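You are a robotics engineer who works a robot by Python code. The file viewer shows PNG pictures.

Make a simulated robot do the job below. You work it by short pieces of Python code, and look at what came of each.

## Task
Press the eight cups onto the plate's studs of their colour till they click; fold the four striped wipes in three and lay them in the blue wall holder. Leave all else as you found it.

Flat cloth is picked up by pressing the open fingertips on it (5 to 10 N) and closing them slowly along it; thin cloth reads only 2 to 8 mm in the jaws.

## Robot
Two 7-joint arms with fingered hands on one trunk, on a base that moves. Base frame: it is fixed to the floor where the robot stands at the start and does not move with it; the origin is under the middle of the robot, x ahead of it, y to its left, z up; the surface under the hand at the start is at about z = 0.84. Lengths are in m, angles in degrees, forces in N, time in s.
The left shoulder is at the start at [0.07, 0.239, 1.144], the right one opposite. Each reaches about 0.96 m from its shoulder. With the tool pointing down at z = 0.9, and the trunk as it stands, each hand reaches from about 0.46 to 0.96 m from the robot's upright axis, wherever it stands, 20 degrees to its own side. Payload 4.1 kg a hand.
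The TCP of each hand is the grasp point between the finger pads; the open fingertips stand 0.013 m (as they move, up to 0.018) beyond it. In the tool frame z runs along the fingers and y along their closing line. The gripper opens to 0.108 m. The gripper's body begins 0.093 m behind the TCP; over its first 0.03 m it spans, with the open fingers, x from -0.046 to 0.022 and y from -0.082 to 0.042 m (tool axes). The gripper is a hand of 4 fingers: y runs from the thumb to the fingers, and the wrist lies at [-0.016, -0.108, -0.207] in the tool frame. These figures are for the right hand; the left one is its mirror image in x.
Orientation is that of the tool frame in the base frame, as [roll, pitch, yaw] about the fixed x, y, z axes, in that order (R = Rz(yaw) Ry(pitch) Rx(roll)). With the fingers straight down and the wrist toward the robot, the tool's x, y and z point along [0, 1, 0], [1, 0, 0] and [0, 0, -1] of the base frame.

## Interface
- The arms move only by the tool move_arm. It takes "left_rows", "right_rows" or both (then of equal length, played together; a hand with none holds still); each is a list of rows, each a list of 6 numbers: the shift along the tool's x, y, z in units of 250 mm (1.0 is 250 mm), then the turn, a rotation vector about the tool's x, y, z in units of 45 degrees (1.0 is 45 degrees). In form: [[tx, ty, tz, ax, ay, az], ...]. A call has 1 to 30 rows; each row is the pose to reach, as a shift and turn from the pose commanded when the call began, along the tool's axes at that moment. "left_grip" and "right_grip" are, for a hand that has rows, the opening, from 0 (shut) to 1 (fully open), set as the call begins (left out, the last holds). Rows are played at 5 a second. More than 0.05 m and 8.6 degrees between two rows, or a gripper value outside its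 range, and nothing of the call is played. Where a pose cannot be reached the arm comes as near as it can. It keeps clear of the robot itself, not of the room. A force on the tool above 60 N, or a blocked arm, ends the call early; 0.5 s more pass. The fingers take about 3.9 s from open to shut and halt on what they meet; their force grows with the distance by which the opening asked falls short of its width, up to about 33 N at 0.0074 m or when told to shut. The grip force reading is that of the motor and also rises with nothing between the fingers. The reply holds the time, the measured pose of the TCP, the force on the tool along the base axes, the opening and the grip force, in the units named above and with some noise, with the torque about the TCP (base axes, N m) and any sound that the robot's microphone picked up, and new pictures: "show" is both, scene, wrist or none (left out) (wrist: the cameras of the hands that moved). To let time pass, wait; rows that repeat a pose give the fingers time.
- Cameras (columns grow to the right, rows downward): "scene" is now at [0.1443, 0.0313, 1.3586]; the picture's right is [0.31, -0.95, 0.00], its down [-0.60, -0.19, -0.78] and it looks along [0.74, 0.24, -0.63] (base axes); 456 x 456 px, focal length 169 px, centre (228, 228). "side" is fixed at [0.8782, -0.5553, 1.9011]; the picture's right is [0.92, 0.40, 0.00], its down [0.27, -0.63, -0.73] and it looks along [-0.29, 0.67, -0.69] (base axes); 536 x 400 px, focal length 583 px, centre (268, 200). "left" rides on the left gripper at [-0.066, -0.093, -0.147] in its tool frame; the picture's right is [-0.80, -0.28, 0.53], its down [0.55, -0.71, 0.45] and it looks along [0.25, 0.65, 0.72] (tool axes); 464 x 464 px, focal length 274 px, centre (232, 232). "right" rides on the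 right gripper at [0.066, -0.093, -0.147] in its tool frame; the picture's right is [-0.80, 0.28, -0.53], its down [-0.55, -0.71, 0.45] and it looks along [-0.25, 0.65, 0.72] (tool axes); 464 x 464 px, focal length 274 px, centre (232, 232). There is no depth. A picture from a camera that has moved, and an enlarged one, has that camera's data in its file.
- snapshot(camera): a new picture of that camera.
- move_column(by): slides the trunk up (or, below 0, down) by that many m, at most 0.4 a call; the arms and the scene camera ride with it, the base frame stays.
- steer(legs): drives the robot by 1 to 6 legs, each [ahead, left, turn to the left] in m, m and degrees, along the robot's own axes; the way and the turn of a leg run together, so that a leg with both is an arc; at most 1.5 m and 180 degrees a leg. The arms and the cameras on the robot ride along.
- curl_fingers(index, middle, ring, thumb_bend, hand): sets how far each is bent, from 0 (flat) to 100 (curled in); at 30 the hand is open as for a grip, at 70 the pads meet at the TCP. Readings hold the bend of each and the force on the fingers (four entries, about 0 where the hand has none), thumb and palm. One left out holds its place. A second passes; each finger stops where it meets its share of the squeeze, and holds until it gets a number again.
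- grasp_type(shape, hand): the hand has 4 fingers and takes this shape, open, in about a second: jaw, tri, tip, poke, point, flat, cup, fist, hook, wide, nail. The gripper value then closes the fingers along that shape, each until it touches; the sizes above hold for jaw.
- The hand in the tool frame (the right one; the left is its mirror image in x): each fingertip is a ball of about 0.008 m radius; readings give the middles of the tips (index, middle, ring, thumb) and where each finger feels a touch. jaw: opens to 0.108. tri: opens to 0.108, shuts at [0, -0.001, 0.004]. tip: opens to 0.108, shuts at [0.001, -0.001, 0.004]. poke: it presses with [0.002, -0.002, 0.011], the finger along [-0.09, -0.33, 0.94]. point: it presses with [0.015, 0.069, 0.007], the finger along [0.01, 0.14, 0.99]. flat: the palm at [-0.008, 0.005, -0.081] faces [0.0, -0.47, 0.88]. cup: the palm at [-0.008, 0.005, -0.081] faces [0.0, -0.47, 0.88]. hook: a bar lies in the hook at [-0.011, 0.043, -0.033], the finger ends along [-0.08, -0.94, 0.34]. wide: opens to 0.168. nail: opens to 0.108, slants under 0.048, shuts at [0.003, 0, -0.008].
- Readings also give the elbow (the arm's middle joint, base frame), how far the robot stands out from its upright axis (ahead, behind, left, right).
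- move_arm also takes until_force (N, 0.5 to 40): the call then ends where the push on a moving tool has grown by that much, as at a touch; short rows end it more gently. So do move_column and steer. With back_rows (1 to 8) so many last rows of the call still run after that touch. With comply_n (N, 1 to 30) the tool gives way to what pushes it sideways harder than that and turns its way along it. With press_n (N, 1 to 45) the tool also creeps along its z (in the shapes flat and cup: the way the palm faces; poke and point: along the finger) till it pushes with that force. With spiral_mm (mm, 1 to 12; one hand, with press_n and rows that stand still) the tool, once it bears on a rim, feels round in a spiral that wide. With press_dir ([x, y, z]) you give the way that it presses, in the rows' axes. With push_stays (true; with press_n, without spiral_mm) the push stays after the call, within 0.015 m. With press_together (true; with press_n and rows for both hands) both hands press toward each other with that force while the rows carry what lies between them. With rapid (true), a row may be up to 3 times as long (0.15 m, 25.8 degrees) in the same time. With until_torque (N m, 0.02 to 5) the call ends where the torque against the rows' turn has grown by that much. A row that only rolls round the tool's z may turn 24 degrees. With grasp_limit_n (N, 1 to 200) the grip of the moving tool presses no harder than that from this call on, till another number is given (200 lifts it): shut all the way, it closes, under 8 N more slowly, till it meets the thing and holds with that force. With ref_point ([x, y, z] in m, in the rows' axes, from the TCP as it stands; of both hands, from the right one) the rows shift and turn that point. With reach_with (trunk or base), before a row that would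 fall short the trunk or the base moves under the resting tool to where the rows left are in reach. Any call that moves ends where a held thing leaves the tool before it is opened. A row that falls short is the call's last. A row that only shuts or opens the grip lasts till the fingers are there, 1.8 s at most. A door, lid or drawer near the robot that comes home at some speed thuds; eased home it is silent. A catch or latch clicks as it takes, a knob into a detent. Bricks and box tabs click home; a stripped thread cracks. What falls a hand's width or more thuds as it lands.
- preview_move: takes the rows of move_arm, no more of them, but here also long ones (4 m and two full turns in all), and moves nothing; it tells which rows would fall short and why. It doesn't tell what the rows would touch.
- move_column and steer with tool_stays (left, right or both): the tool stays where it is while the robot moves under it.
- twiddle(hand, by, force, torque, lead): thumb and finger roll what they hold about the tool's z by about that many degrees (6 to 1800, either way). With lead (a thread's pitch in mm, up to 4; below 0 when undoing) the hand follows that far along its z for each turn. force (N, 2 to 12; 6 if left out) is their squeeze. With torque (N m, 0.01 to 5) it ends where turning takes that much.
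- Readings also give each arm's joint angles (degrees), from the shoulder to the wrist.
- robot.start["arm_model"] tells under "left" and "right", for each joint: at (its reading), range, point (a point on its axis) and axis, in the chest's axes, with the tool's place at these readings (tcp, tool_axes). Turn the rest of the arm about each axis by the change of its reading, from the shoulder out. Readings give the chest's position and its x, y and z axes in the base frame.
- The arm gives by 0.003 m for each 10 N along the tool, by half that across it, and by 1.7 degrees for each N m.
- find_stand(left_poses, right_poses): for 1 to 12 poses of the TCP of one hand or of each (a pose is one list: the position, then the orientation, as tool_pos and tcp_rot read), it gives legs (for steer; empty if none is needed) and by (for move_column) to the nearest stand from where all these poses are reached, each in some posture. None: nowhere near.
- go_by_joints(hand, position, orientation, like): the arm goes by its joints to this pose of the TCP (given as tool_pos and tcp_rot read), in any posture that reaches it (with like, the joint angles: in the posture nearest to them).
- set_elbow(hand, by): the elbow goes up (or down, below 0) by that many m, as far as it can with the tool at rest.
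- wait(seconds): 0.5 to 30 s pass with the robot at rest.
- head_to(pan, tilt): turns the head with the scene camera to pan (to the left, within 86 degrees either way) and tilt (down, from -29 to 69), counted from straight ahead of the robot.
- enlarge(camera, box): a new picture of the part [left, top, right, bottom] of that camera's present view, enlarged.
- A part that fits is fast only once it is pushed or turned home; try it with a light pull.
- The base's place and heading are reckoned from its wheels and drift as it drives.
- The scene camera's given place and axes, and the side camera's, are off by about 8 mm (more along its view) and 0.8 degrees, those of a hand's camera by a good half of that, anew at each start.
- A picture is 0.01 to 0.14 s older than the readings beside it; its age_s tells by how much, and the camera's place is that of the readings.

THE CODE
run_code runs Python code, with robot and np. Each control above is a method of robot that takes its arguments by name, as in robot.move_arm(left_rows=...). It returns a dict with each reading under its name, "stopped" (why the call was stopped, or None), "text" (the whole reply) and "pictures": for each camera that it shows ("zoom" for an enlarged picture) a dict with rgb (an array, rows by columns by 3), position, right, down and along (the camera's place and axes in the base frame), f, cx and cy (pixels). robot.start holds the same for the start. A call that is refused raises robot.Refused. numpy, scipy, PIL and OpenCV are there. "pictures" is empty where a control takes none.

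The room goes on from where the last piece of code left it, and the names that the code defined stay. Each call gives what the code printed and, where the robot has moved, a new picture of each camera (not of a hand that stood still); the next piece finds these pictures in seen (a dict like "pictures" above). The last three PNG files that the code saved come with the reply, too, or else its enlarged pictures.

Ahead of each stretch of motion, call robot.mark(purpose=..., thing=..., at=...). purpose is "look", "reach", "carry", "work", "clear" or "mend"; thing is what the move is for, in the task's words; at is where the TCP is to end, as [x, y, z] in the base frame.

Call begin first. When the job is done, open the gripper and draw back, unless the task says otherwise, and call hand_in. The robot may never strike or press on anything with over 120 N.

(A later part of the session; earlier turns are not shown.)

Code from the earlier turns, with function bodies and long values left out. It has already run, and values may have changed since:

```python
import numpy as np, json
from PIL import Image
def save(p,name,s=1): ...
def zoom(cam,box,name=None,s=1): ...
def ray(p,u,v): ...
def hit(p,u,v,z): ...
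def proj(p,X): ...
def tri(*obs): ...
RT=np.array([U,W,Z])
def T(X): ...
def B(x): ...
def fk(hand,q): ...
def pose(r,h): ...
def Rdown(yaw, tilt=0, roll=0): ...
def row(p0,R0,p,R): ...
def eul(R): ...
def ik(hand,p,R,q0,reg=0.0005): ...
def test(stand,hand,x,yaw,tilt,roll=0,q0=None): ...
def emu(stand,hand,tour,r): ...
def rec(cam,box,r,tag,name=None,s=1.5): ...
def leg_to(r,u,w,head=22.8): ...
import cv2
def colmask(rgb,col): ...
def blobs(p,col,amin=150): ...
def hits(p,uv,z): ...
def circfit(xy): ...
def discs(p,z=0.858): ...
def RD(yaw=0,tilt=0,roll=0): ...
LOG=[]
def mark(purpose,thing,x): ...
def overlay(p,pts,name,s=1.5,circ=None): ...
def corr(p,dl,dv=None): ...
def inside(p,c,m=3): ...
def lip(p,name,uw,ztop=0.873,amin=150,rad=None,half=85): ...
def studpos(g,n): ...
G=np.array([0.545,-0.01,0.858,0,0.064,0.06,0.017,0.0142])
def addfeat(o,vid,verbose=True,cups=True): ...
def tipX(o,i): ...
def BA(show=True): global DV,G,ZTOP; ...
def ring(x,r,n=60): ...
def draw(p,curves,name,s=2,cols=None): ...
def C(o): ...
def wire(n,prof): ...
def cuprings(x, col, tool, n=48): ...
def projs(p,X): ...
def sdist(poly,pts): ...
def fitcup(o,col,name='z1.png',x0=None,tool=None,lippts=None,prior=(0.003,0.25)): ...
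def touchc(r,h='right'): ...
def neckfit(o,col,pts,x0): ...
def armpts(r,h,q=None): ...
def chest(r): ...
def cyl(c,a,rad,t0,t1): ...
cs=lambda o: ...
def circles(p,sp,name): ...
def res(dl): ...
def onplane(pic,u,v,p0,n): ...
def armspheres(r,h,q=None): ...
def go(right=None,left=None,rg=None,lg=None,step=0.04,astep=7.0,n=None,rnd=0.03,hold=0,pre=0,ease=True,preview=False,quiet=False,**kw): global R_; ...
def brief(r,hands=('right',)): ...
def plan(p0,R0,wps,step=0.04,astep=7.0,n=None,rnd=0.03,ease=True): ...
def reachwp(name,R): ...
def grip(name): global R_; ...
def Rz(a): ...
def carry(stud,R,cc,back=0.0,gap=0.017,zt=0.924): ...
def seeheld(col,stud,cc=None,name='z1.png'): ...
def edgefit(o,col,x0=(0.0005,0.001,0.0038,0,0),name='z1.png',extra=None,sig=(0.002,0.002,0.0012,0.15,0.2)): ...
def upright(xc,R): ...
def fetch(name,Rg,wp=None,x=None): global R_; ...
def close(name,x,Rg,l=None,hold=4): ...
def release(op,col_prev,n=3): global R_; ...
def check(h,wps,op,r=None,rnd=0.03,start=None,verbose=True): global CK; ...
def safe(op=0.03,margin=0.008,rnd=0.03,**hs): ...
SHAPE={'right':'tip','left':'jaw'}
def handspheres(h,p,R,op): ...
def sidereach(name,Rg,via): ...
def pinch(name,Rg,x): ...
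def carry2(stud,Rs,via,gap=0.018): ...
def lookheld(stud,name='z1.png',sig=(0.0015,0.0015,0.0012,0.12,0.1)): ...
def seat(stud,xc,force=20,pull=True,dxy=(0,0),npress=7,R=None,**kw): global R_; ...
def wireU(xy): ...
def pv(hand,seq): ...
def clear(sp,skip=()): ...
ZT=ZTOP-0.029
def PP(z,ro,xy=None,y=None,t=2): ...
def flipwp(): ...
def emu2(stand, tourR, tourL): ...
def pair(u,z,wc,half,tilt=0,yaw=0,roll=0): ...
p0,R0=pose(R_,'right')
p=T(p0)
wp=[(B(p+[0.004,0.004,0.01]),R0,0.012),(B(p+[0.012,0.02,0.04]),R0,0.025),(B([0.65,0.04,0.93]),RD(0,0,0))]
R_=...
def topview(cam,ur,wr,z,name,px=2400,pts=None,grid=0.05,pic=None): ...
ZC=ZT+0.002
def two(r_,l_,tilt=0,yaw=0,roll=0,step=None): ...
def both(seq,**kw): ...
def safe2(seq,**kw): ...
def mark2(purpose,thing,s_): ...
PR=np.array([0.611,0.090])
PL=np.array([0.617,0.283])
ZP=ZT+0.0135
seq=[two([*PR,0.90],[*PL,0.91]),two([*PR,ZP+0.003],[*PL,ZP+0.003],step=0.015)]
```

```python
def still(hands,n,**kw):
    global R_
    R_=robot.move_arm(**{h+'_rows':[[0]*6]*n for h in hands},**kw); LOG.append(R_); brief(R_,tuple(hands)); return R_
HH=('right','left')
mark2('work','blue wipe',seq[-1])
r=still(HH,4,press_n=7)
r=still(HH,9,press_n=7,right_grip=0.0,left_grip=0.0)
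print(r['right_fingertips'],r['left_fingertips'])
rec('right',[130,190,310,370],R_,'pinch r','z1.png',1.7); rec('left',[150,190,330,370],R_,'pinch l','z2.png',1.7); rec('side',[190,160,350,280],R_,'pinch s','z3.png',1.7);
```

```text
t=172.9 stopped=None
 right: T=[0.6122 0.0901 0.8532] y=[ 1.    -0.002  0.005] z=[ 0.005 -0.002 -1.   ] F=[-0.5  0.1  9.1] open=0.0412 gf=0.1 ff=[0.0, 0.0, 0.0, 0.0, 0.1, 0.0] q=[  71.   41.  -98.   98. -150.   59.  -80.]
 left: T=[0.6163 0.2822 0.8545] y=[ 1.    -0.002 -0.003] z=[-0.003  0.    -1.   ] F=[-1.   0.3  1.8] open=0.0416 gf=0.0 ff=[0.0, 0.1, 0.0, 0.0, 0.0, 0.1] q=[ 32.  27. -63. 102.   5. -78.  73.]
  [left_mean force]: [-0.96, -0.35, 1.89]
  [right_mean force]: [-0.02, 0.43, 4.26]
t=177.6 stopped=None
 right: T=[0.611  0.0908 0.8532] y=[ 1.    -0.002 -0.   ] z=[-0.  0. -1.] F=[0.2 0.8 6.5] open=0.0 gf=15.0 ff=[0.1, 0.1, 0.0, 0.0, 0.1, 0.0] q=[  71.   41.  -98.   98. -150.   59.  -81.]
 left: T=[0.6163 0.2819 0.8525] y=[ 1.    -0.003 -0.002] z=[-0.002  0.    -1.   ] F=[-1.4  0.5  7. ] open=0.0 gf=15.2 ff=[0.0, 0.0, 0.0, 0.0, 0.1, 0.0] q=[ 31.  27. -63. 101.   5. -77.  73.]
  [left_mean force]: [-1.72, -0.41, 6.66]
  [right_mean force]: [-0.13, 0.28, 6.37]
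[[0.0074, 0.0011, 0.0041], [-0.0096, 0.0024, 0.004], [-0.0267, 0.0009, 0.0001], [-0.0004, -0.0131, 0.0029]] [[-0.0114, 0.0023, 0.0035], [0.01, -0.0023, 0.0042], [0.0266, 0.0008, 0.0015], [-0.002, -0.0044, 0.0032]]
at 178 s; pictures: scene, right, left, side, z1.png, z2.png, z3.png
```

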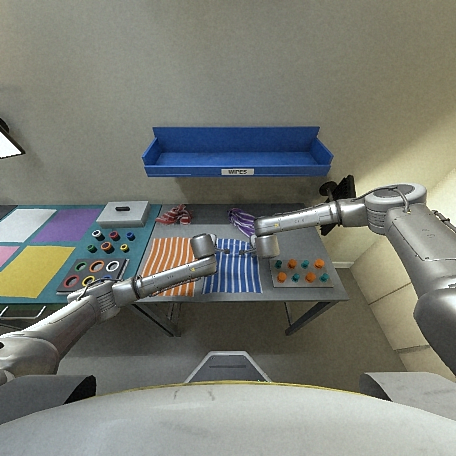

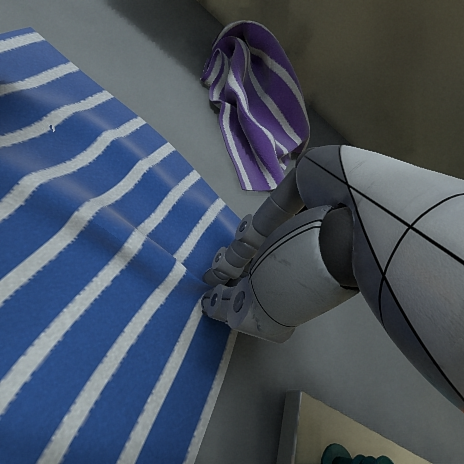

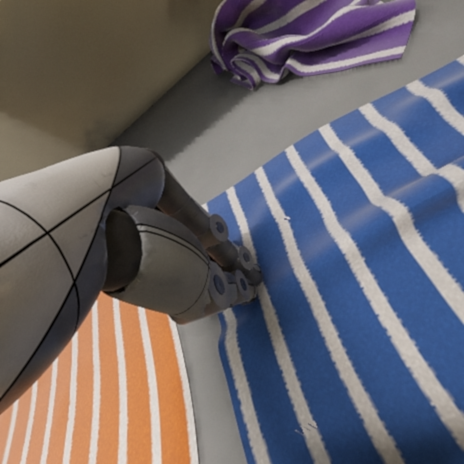

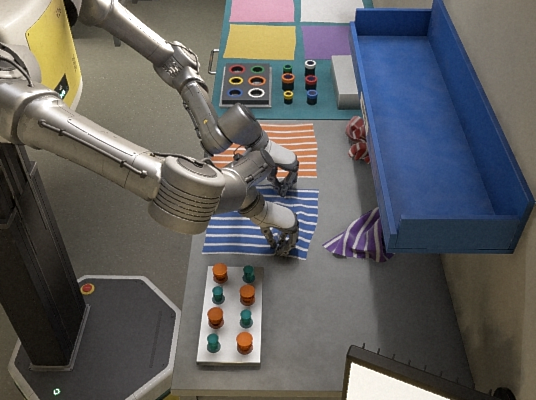

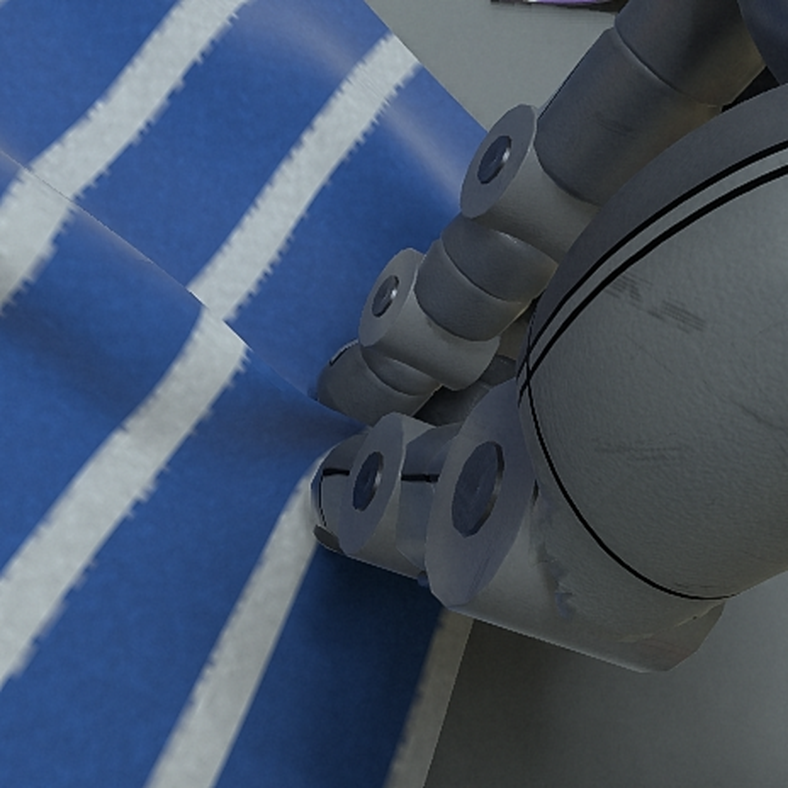

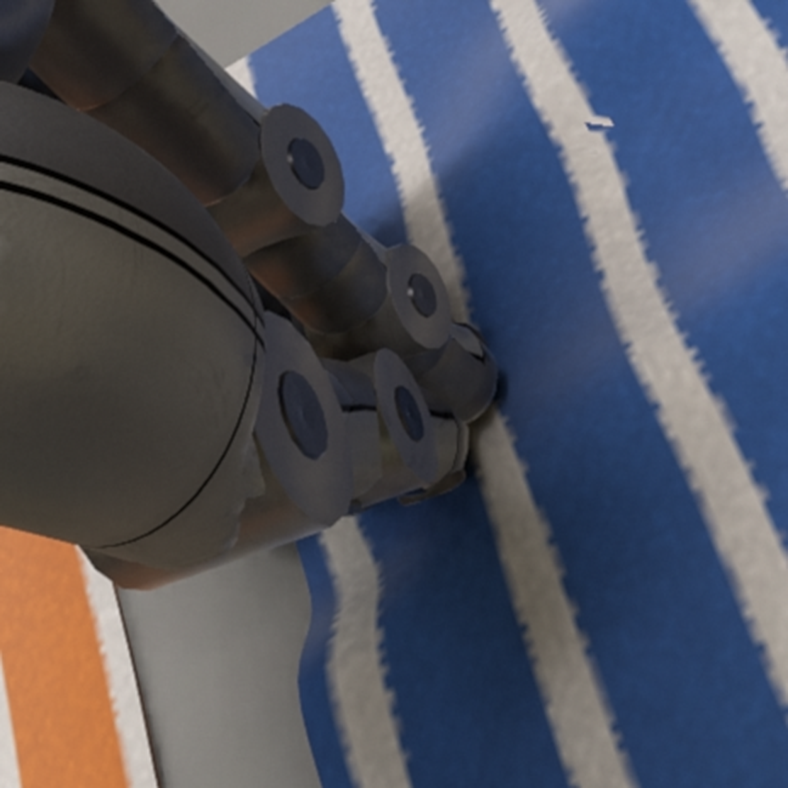

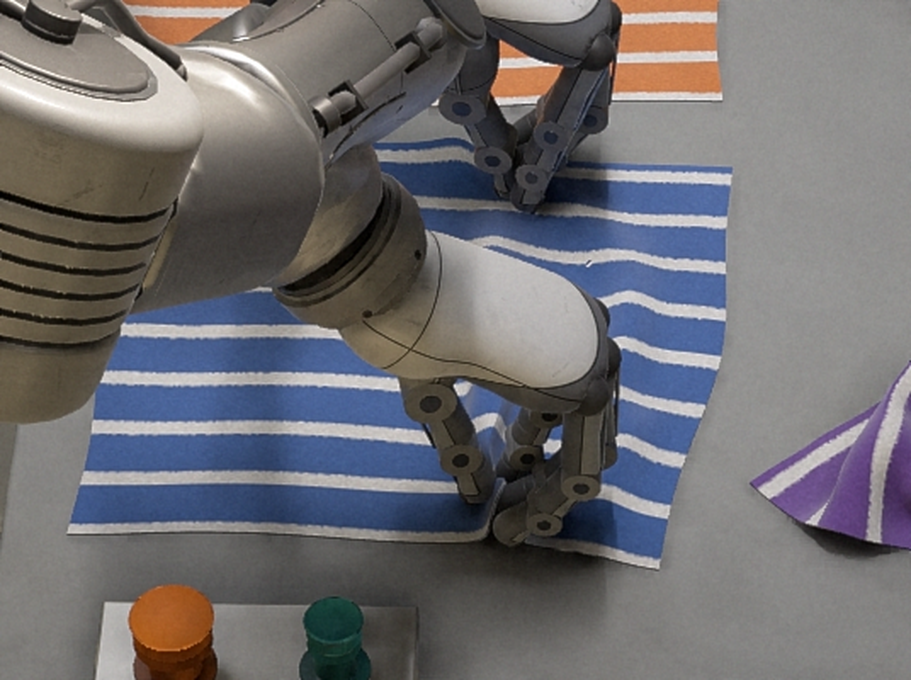

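```python
seq=[two([PR[0]-0.004,PR[1],0.878],[PL[0]-0.004,PL[1],0.878],tilt=2)]
mark2('work','blue wipe',seq[-1])
r=both(seq,step=0.012)
rec('right',[130,190,310,370],R_,'pinch r','z1.png',1.5); rec('left',[150,190,330,370],R_,'pinch l','z2.png',1.5); rec('side',[190,160,350,280],R_,'pinch s','z3.png',1.7);
```

```text
t=178.9 stopped=None
 right: T=[0.6073 0.0894 0.8749] y=[ 0.999 -0.002  0.035] z=[ 0.035  0.002 -0.999] F=[ 0.3  1.6 -2.1] open=0.0 gf=15.8 ff=[0.0, 0.1, 0.1, 0.0, 0.1, 0.1] q=[  72.   43.  -98.  103. -152.   62.  -79.]
 left: T=[0.6135 0.2831 0.8759] y=[0.999 0.005 0.035] z=[ 0.035 -0.002 -0.999] F=[-0.9  1.4  0.5] open=0.0 gf=2.8 ff=[0.0, 0.0, 0.0, 0.0, 0.0, 0.0] q=[ 31.  28. -62. 105.   3. -80.  73.]
at 181 s; pictures: scene, right, left, side, z1.png, z2.png, z3.png
```

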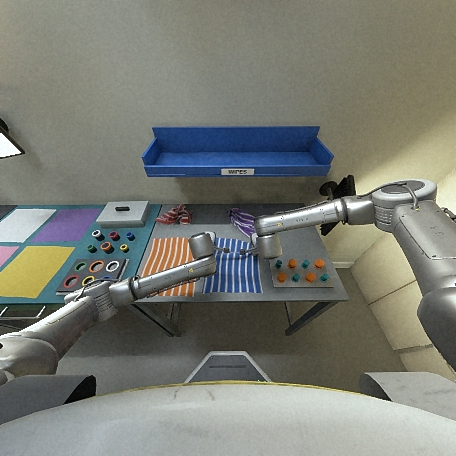

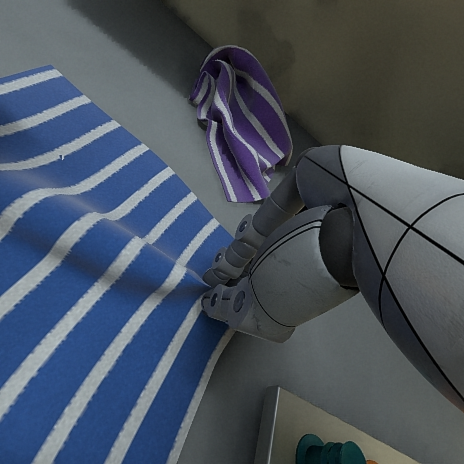

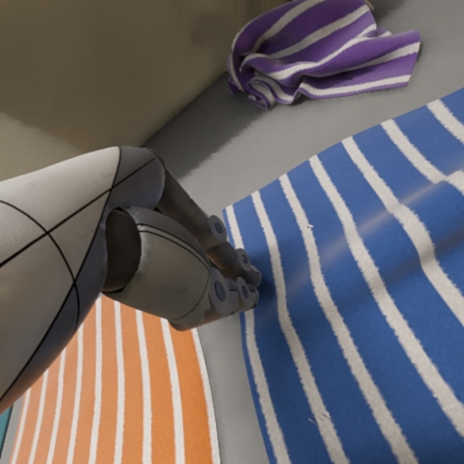

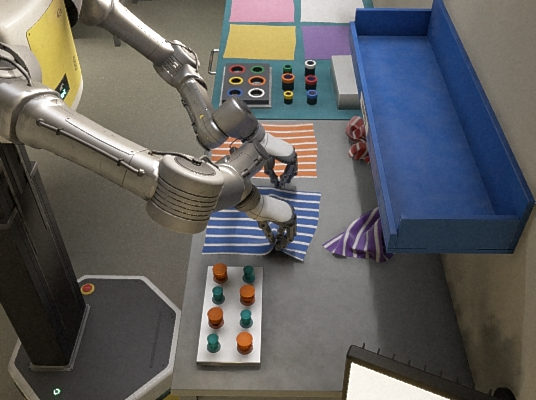

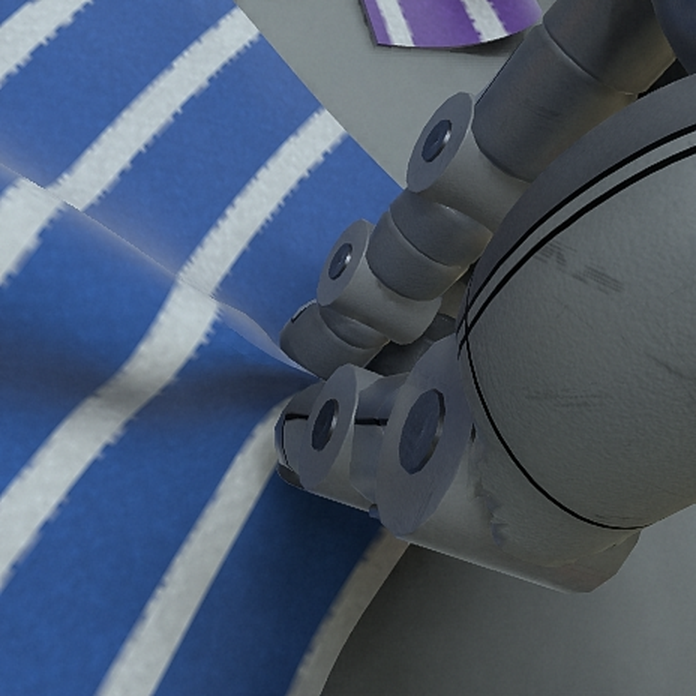

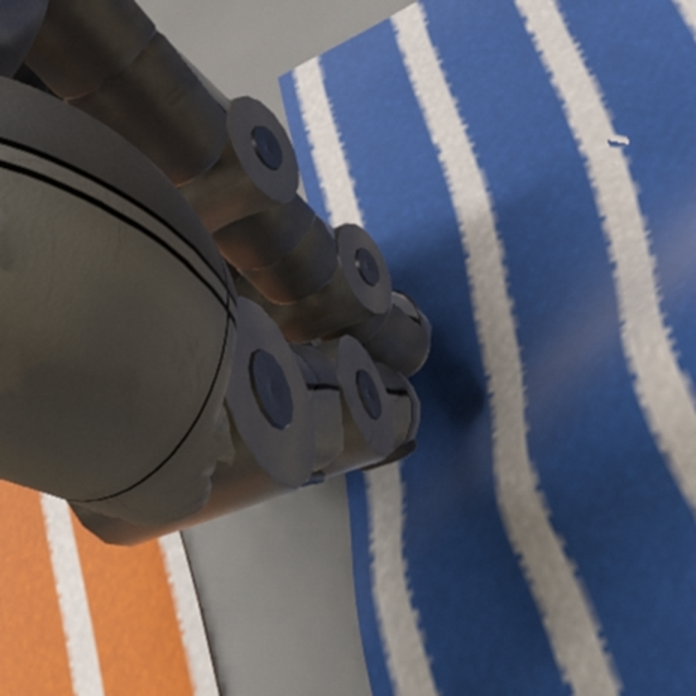

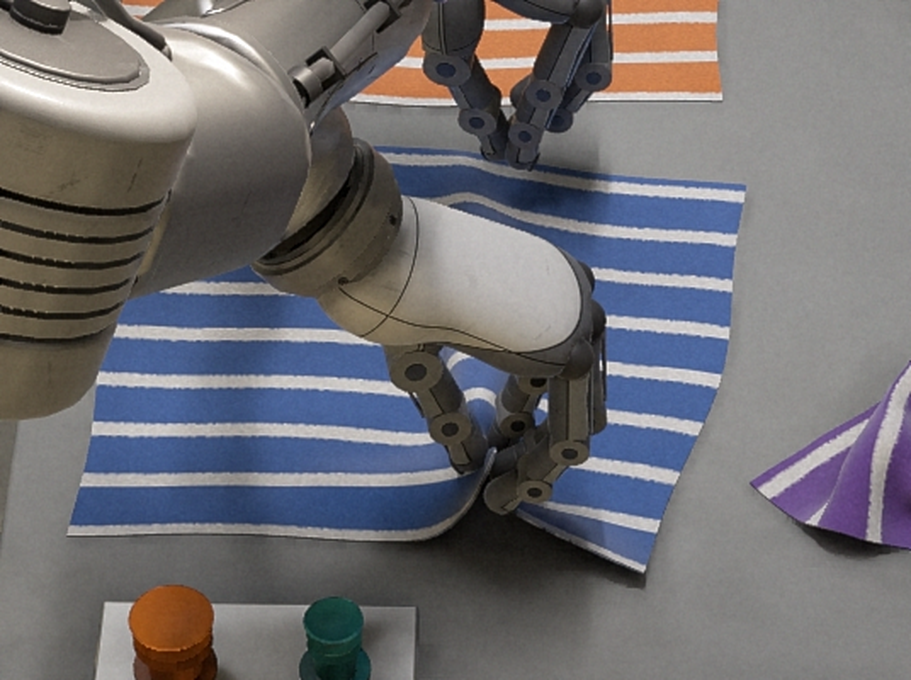

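```python
topview('side',(0.38,0.76),(0.0,0.40),ZC,'z1.png',px=2000,pts=[PL,PR])
topview('scene',(0.38,0.76),(0.0,0.40),ZC,'z2.png',px=2000,pts=[PL,PR]);
```

```text
at 181 s; pictures: z1.png, z2.png
```

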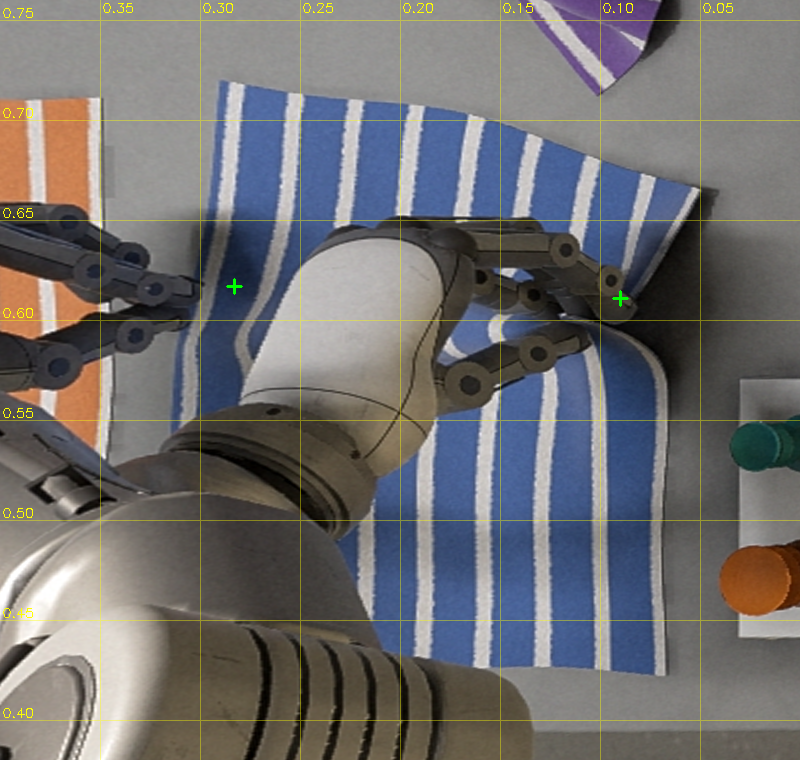

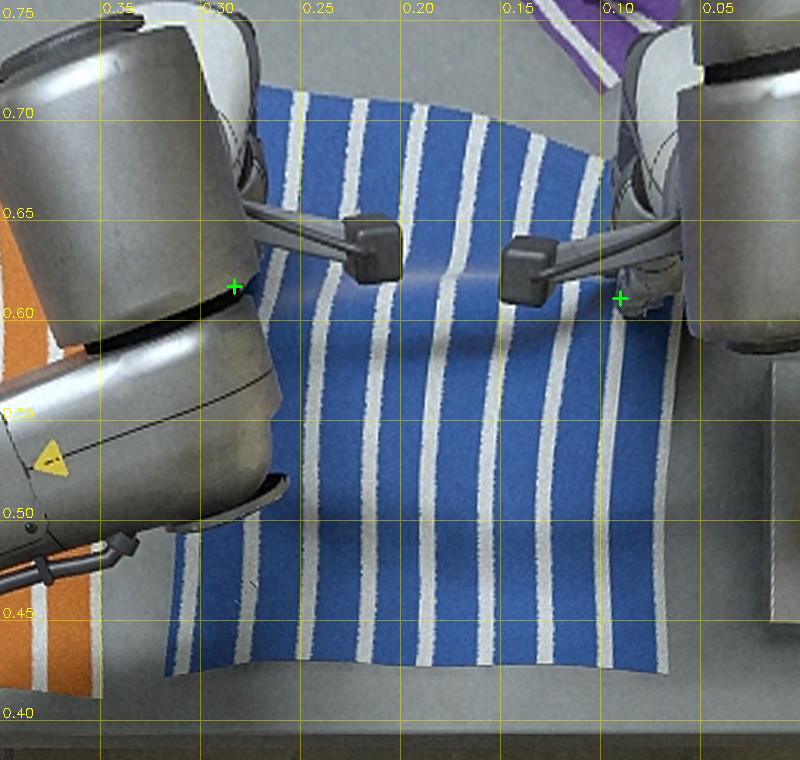

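```python
def presspinch(hands,force=7,n0=4,nclose=7,**kw):
    for i in range(4):
        r=still(hands,n0 if i==0 else 2,press_n=force,**kw)
        if all(np.linalg.norm(r[h+'_ft_force'])>force-2.2 for h in hands): break
    return still(hands,nclose,press_n=force,**{h+'_grip':0.0 for h in hands},**kw)
PL=np.array([0.619,0.273])
mark('mend','blue wipe',[*PL,ZP])
r=go(left=[(B([*PL,0.872]),RD(0)),(B([*PL,0.8545]),RD(0))],lg=0.42,n=7,rnd=0.005)
r=presspinch(('left',),n0=3)
print(r['left_fingertips'])
rec('left',[150,190,330,370],R_,'pinch l','z2.png',1.5); rec('side',[190,160,350,280],R_,'pinch s','z3.png',1.7);
```

```text
t=182.6 stopped=None
 left: T=[0.6187 0.2731 0.8546] y=[ 1.    -0.003  0.002] z=[ 0.002 -0.    -1.   ] F=[-0.1  0.4  0.3] open=0.0448 gf=0.0 ff=[0.1, 0.0, 0.0, 0.0, 0.0, 0.1] q=[ 32.  26. -62. 101.   4. -78.  73.]
t=184.0 stopped=None
 left: T=[0.6193 0.273  0.8523] y=[ 1.    -0.003  0.003] z=[ 0.003 -0.    -1.   ] F=[-0.6  0.4  6.8] open=0.0468 gf=0.2 ff=[0.0, 0.1, 0.0, 0.0, 1.3, 0.0] q=[ 31.  26. -62. 100.   4. -78.  73.]
  [left_mean force]: [-0.57, 0.41, 4.54]
  [left_touch]: [None, None, None, [-0.0011, -0.0347, 0.0134]]
t=188.3 stopped=None
 left: T=[0.6191 0.2728 0.8543] y=[ 1.    -0.003  0.003] z=[ 0.003 -0.    -1.   ] F=[-1.9  1.7  7.4] open=0.0 gf=14.6 ff=[0.1, 0.0, 0.0, 0.1, 0.1, 0.0] q=[ 32.  26. -62. 100.   4. -78.  72.]
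  [left_mean force]: [-2.31, 0.56, 7.28]
[[-0.0078, 0.0044, 0.0059], [0.0093, 0.003, 0.0049], [0.0266, 0.0005, 0.0011], [0.0001, -0.0127, 0.0034]]
at 190 s; pictures: scene, left, side, z2.png, z3.png
```

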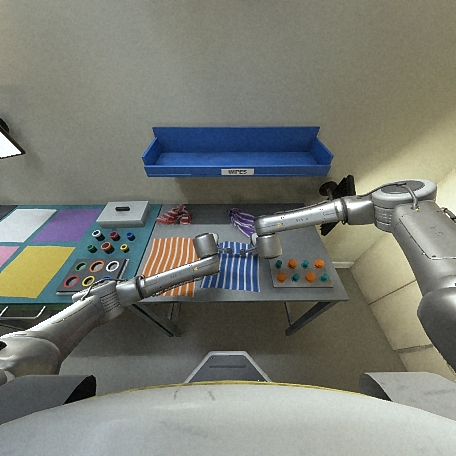

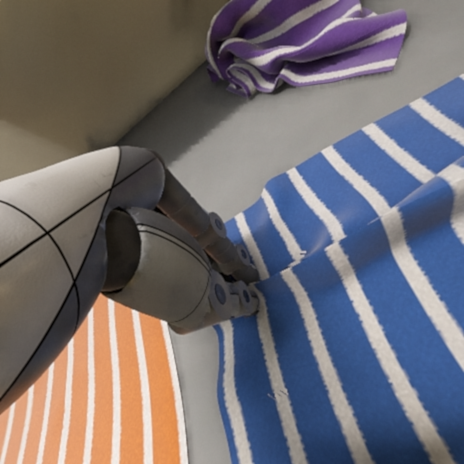

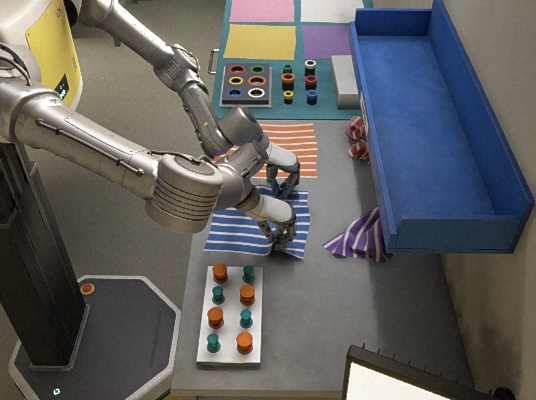

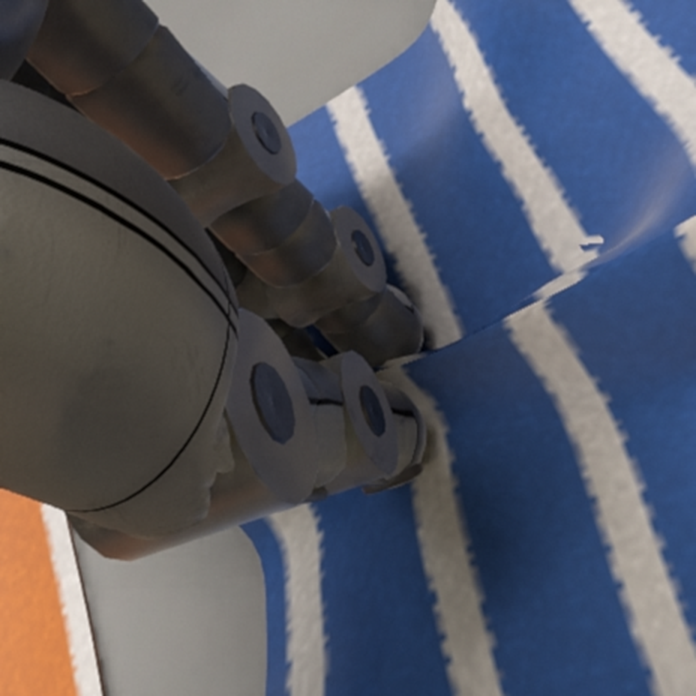

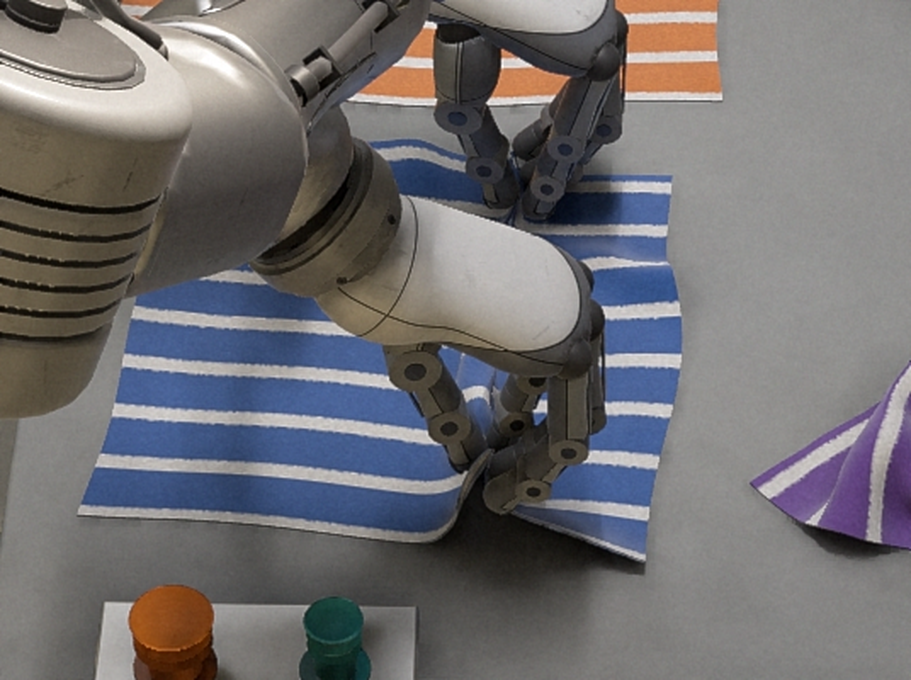

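```python
seq=[two([0.615,0.091,0.885],[0.617,0.274,0.885],tilt=3),two([0.612,0.094,0.935],[0.612,0.279,0.935],tilt=10)]
mark2('work','blue wipe',seq[-1])
r=both(seq,step=0.018,hold=1)
topview('scene',(0.38,0.76),(0.0,0.40),ZC,'z2.png',px=2000)
rec('side',[190,140,350,280],R_,'lift s','z3.png',1.7);
```

```text
t=192.2 stopped=None
 right: T=[0.6132 0.0938 0.9352] y=[0.985 0.001 0.175] z=[ 0.175  0.004 -0.984] F=[-0.8 -0.7 -0.5] open=0.0 gf=15.2 ff=[0.1, 0.0, 0.0, 0.0, 0.0, 0.0] q=[  75.   46.  -96.  113. -157.   70.  -75.]
 left: T=[0.6121 0.2792 0.9319] y=[0.985 0.001 0.172] z=[ 0.172  0.004 -0.985] F=[-1.   0.7  1.2] open=0.0 gf=15.1 ff=[0.1, 0.0, 0.0, 0.0, 0.0, 0.0] q=[ 31.  28. -62. 113.  -5. -84.  74.]
at 194 s; pictures: scene, right, left, side, z2.png, z3.png
```

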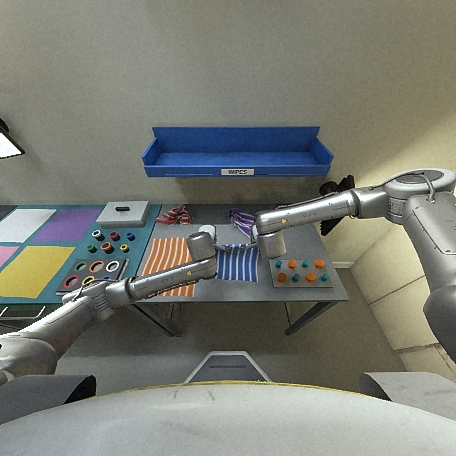

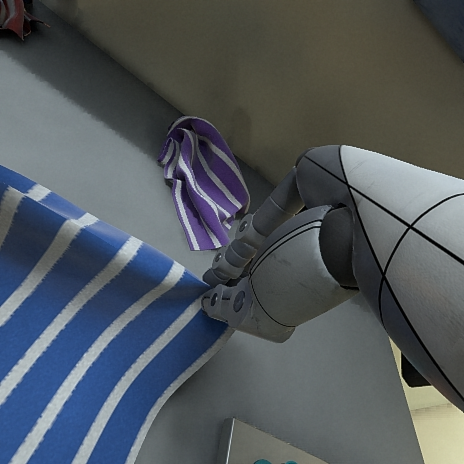

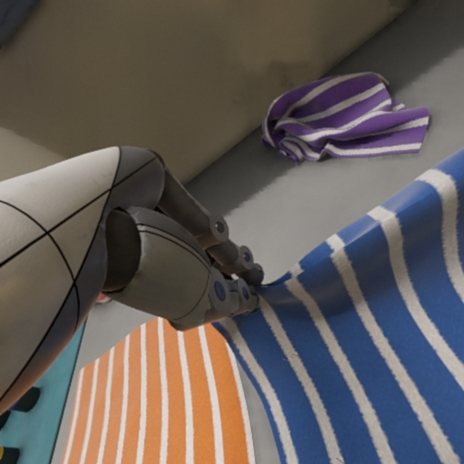

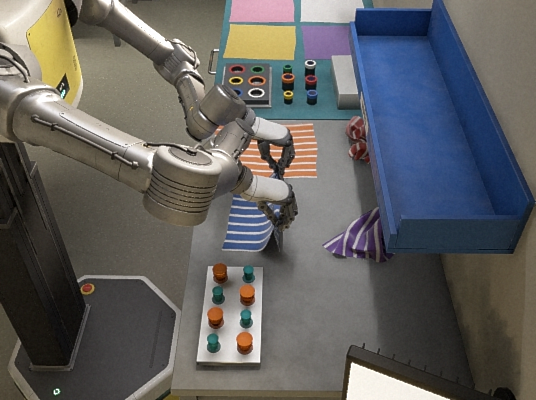

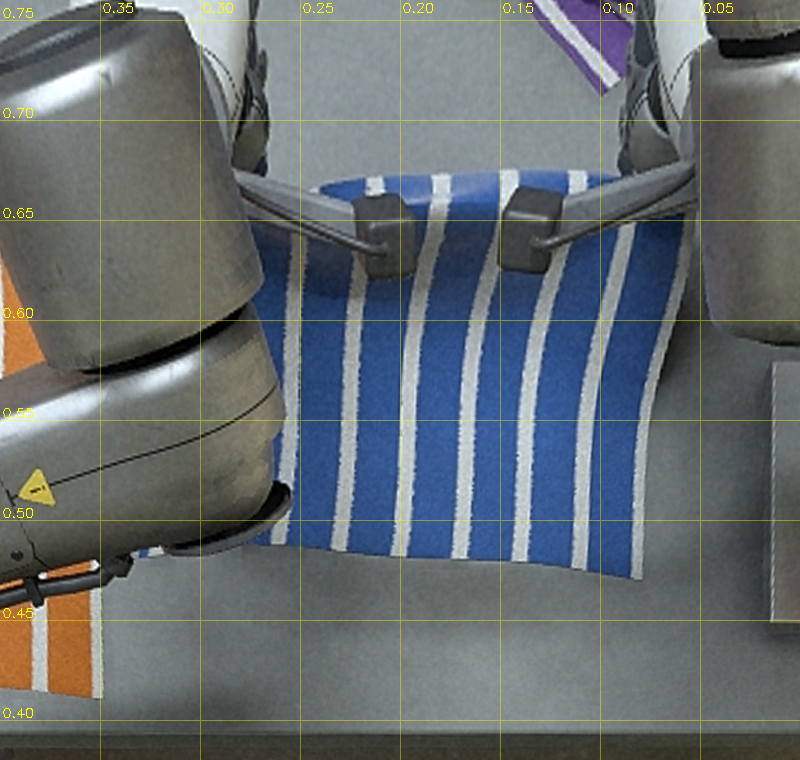

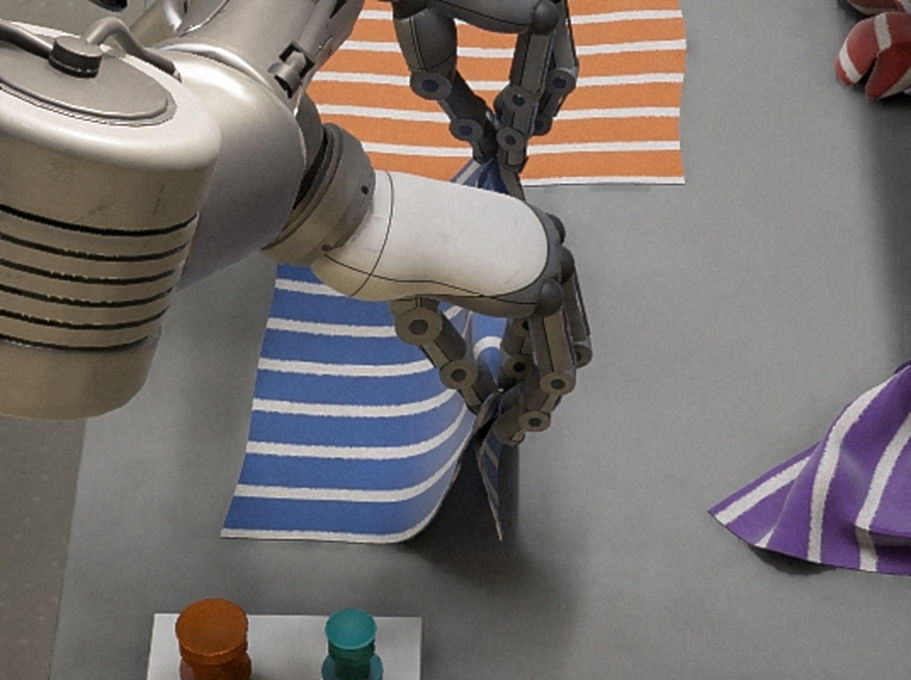

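```python
def foldseq(nr,nl,wr,wl,z0=ZT,tend=32,dl=0.008):
    out=[]
    for du,h,t,k in [(0.075,0.087,16,0.45),(0.03,0.06,25,0.85),(0,0.027,tend,1)]:
        pr=T(pose(R_,'right')[0]);pl=T(pose(R_,'left')[0])
        out.append(two([nr+dl+du,pr[1]+(wr-pr[1])*k,z0+h],[nl+dl+du,pl[1]+(wl-pl[1])*k,z0+h],tilt=t))
    return out
seq=foldseq(0.472,0.485,0.107,0.296)
if safe2(seq,op=0.01):
    mark2('work','blue wipe',seq[-1])
    r=both(seq,step=0.016,hold=1)
    topview('scene',(0.38,0.66),(0.0,0.40),ZC+0.005,'z1.png',px=2000)
    rec('side',[180,150,320,280],R_,'fold s','z2.png',1.7);
```

```text
right arm (0.1361, 'table', [0.48, 0.107, 0.869]) hand (0.0758, 'cups', [0.493, 0.106, 0.883]) ikerr 0.0 q [  84.    0. -143.  116. -162.  110.  -11.]
left arm (0.108, 'table', [0.493, 0.296, 0.869]) hand (0.2106, 'holder floor', [0.595, 0.282, 0.931]) ikerr 0.0 q [ 13.  33. -76. 109. -51. -75.  95.]
t=197.0 stopped=None
 right: T=[0.4792 0.1084 0.869 ] y=[0.851 0.005 0.525] z=[ 0.525  0.001 -0.851] F=[2.4 0.3 1.1] open=0.0 gf=15.4 ff=[0.1, 0.0, 0.1, 0.0, 0.0, 0.1] q=[  83.    2. -142.  117. -164.  111.  -14.]
 left: T=[0.4923 0.2968 0.8687] y=[0.851 0.    0.525] z=[ 0.525 -0.004 -0.851] F=[-1.5 -0.9  1.5] open=0.0 gf=14.5 ff=[0.1, 0.0, 0.0, 0.0, 0.1, 0.0] q=[ 13.  33. -76. 110. -51. -76.  95.]
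at 197 s; pictures: scene, right, left, side, z1.png, z2.png
```

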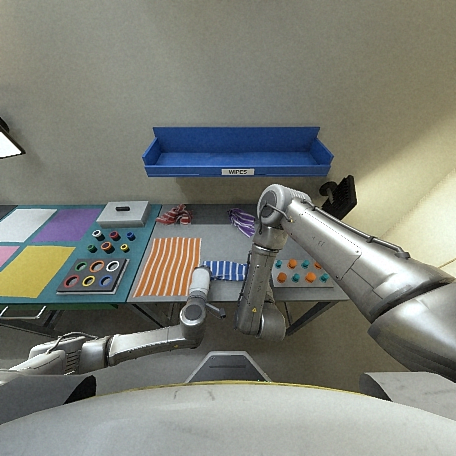

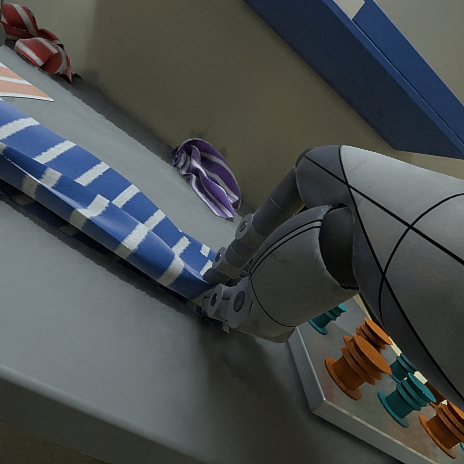

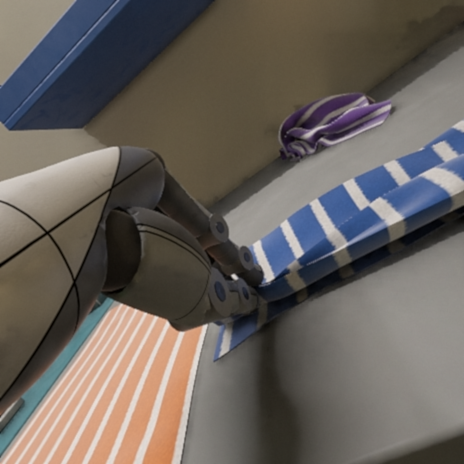

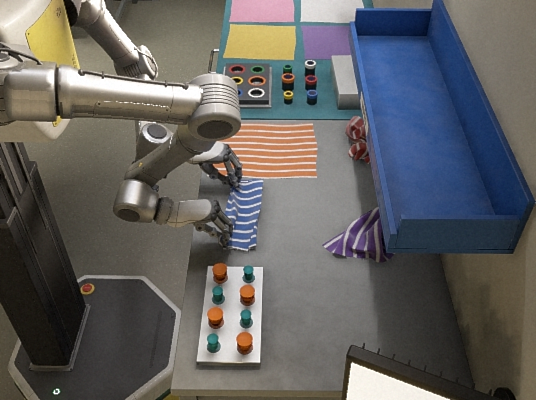

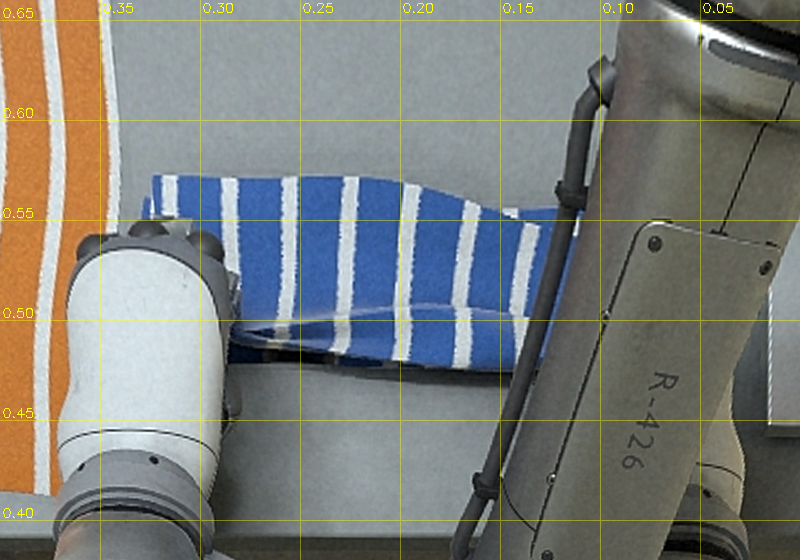

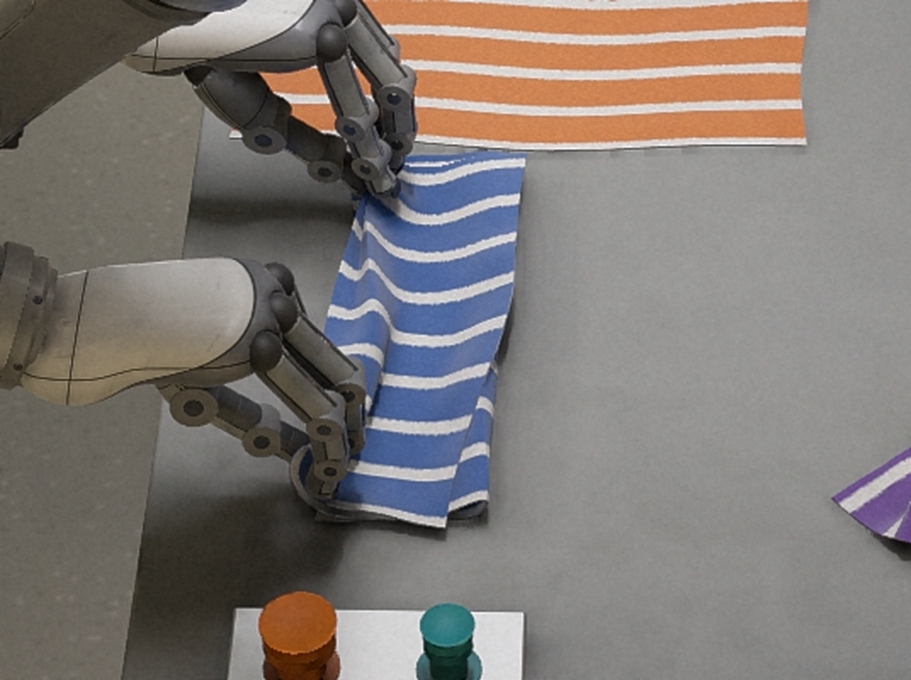

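```python
pr=T(pose(R_,'right')[0]);pl=T(pose(R_,'left')[0])
mark('clear','blue wipe',pr+[0,0,0.06])
r=both([two(pr+[0.001,0,0.004],pl+[0.001,0,0.004],tilt=32)],n=2,hold=2,rg=0.3,lg=0.3,ease=False)
seq=[two(pr+[-0.014,0,0.022],pl+[-0.014,0,0.022],tilt=30,step=0.012),two([0.51,0.085,0.925],[0.515,0.315,0.925],tilt=8)]
r=both(seq,step=0.025,rnd=0.012)
topview('scene',(0.38,0.66),(0.0,0.40),ZC+0.005,'z1.png',px=2000)
rec('side',[180,150,320,280],R_,'fold s','z2.png',1.7);
```

```text
t=199.0 stopped=None
 right: T=[0.4804 0.1074 0.8728] y=[ 0.847 -0.003  0.531] z=[ 0.531 -0.006 -0.847] F=[ 0.9 -0.7 -0.4] open=0.0324 gf=0.0 ff=[0.0, 0.0, 0.0, 0.0, 0.0, 0.1] q=[  84.    2. -141.  117. -164.  111.  -13.]
 left: T=[0.4935 0.2966 0.873 ] y=[ 0.846 -0.004  0.533] z=[ 0.533  0.004 -0.846] F=[-1.4  1.3  1.1] open=0.0336 gf=0.0 ff=[0.1, 0.0, 0.0, 0.1, 0.0, 0.1] q=[ 13.  33. -76. 110. -51. -76.  94.]
  [left_mean force]: [-1.77, 0.65, 1.23]
  [right_mean force]: [0.87, -0.25, -0.48]
t=200.7 stopped=None
 right: T=[0.5102 0.0836 0.925 ] y=[0.99  0.004 0.141] z=[ 0.141 -0.003 -0.99 ] F=[ 0.7  1.2 -1.1] open=0.032 gf=0.0 ff=[0.0, 0.1, 0.0, 0.0, 0.0, 0.0] q=[ 101.   22. -134.  126. -156.   74.  -26.]
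 left: T=[0.5144 0.3137 0.9244] y=[0.991 0.001 0.136] z=[ 0.136 -0.007 -0.991] F=[-2.6  1.2  0.7] open=0.0336 gf=0.0 ff=[0.0, 0.0, 0.0, 0.1, 0.0, 0.1] q=[ 21.  34. -64. 127. -11. -90.  75.]
at 201 s; pictures: scene, right, left, side, z1.png, z2.png
```

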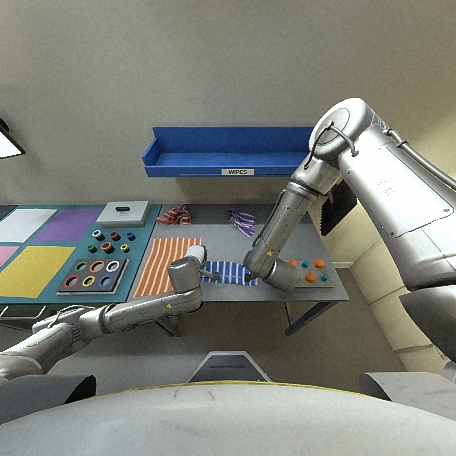

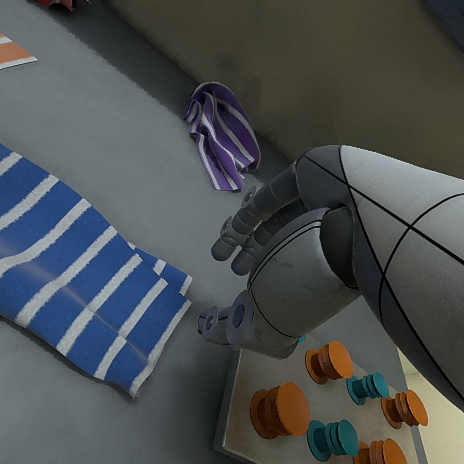

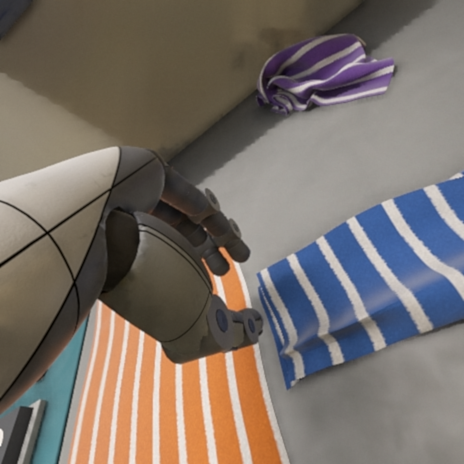

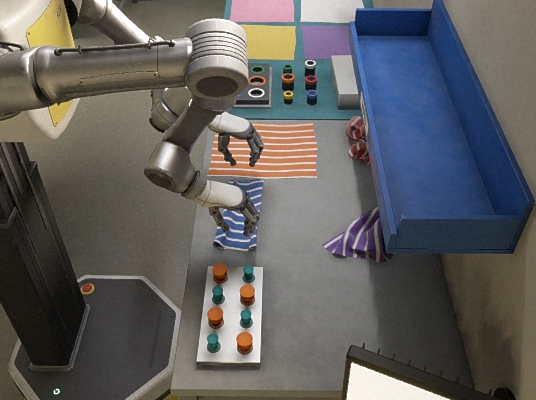

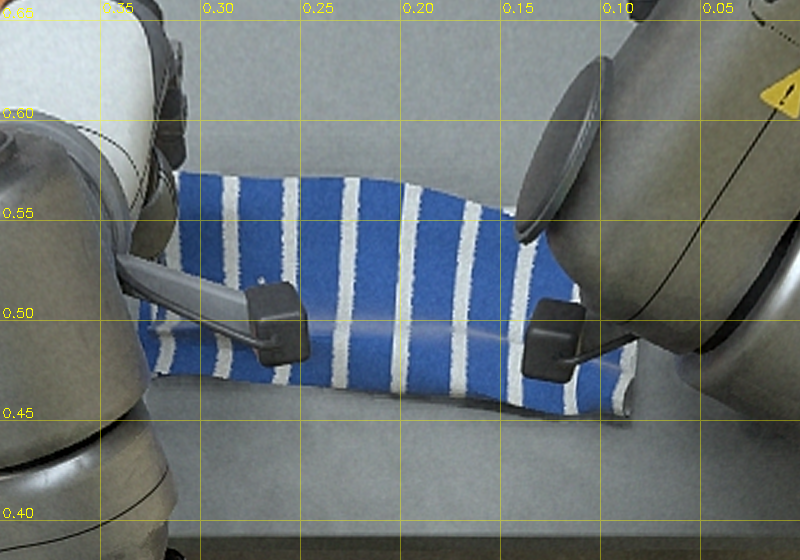

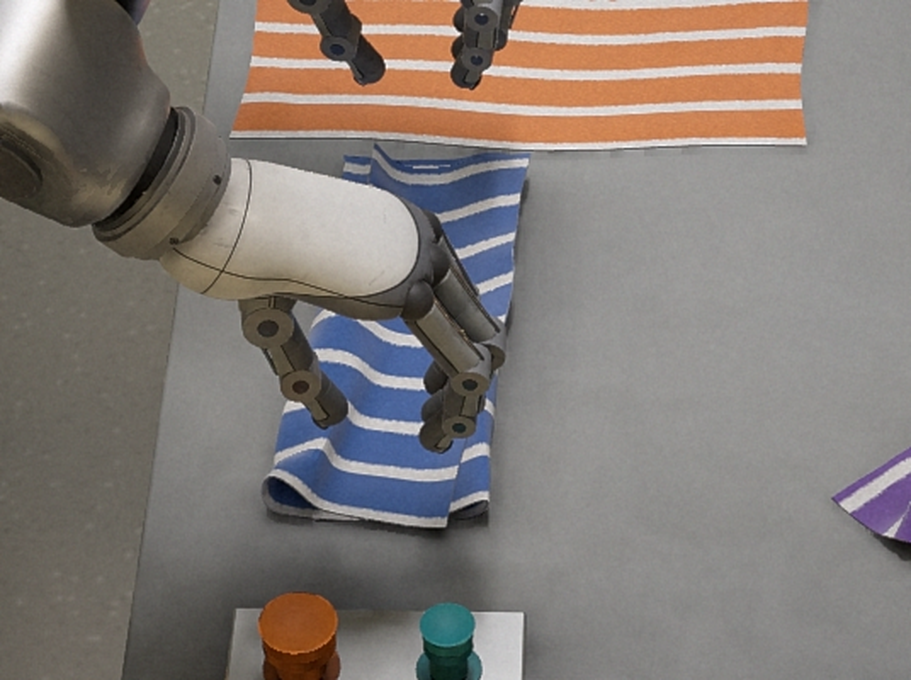

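```python
rec('right',[0,180,240,420],R_,'fold r','z1.png',1.8); rec('left',[230,180,464,414],R_,'fold l','z2.png',1.8); rec('side',[205,215,275,260],R_,'fold s','z3.png',1.7);
print(R_['right_elbow'],T(R_['right_elbow']),T(R_['left_elbow']))
```

```text
[0.465, 0.177, 1.415] [ 0.4973 -0.017   1.415 ] [0.2488 0.6331 1.036 ]
at 201 s; pictures: z1.png, z2.png, z3.png
```

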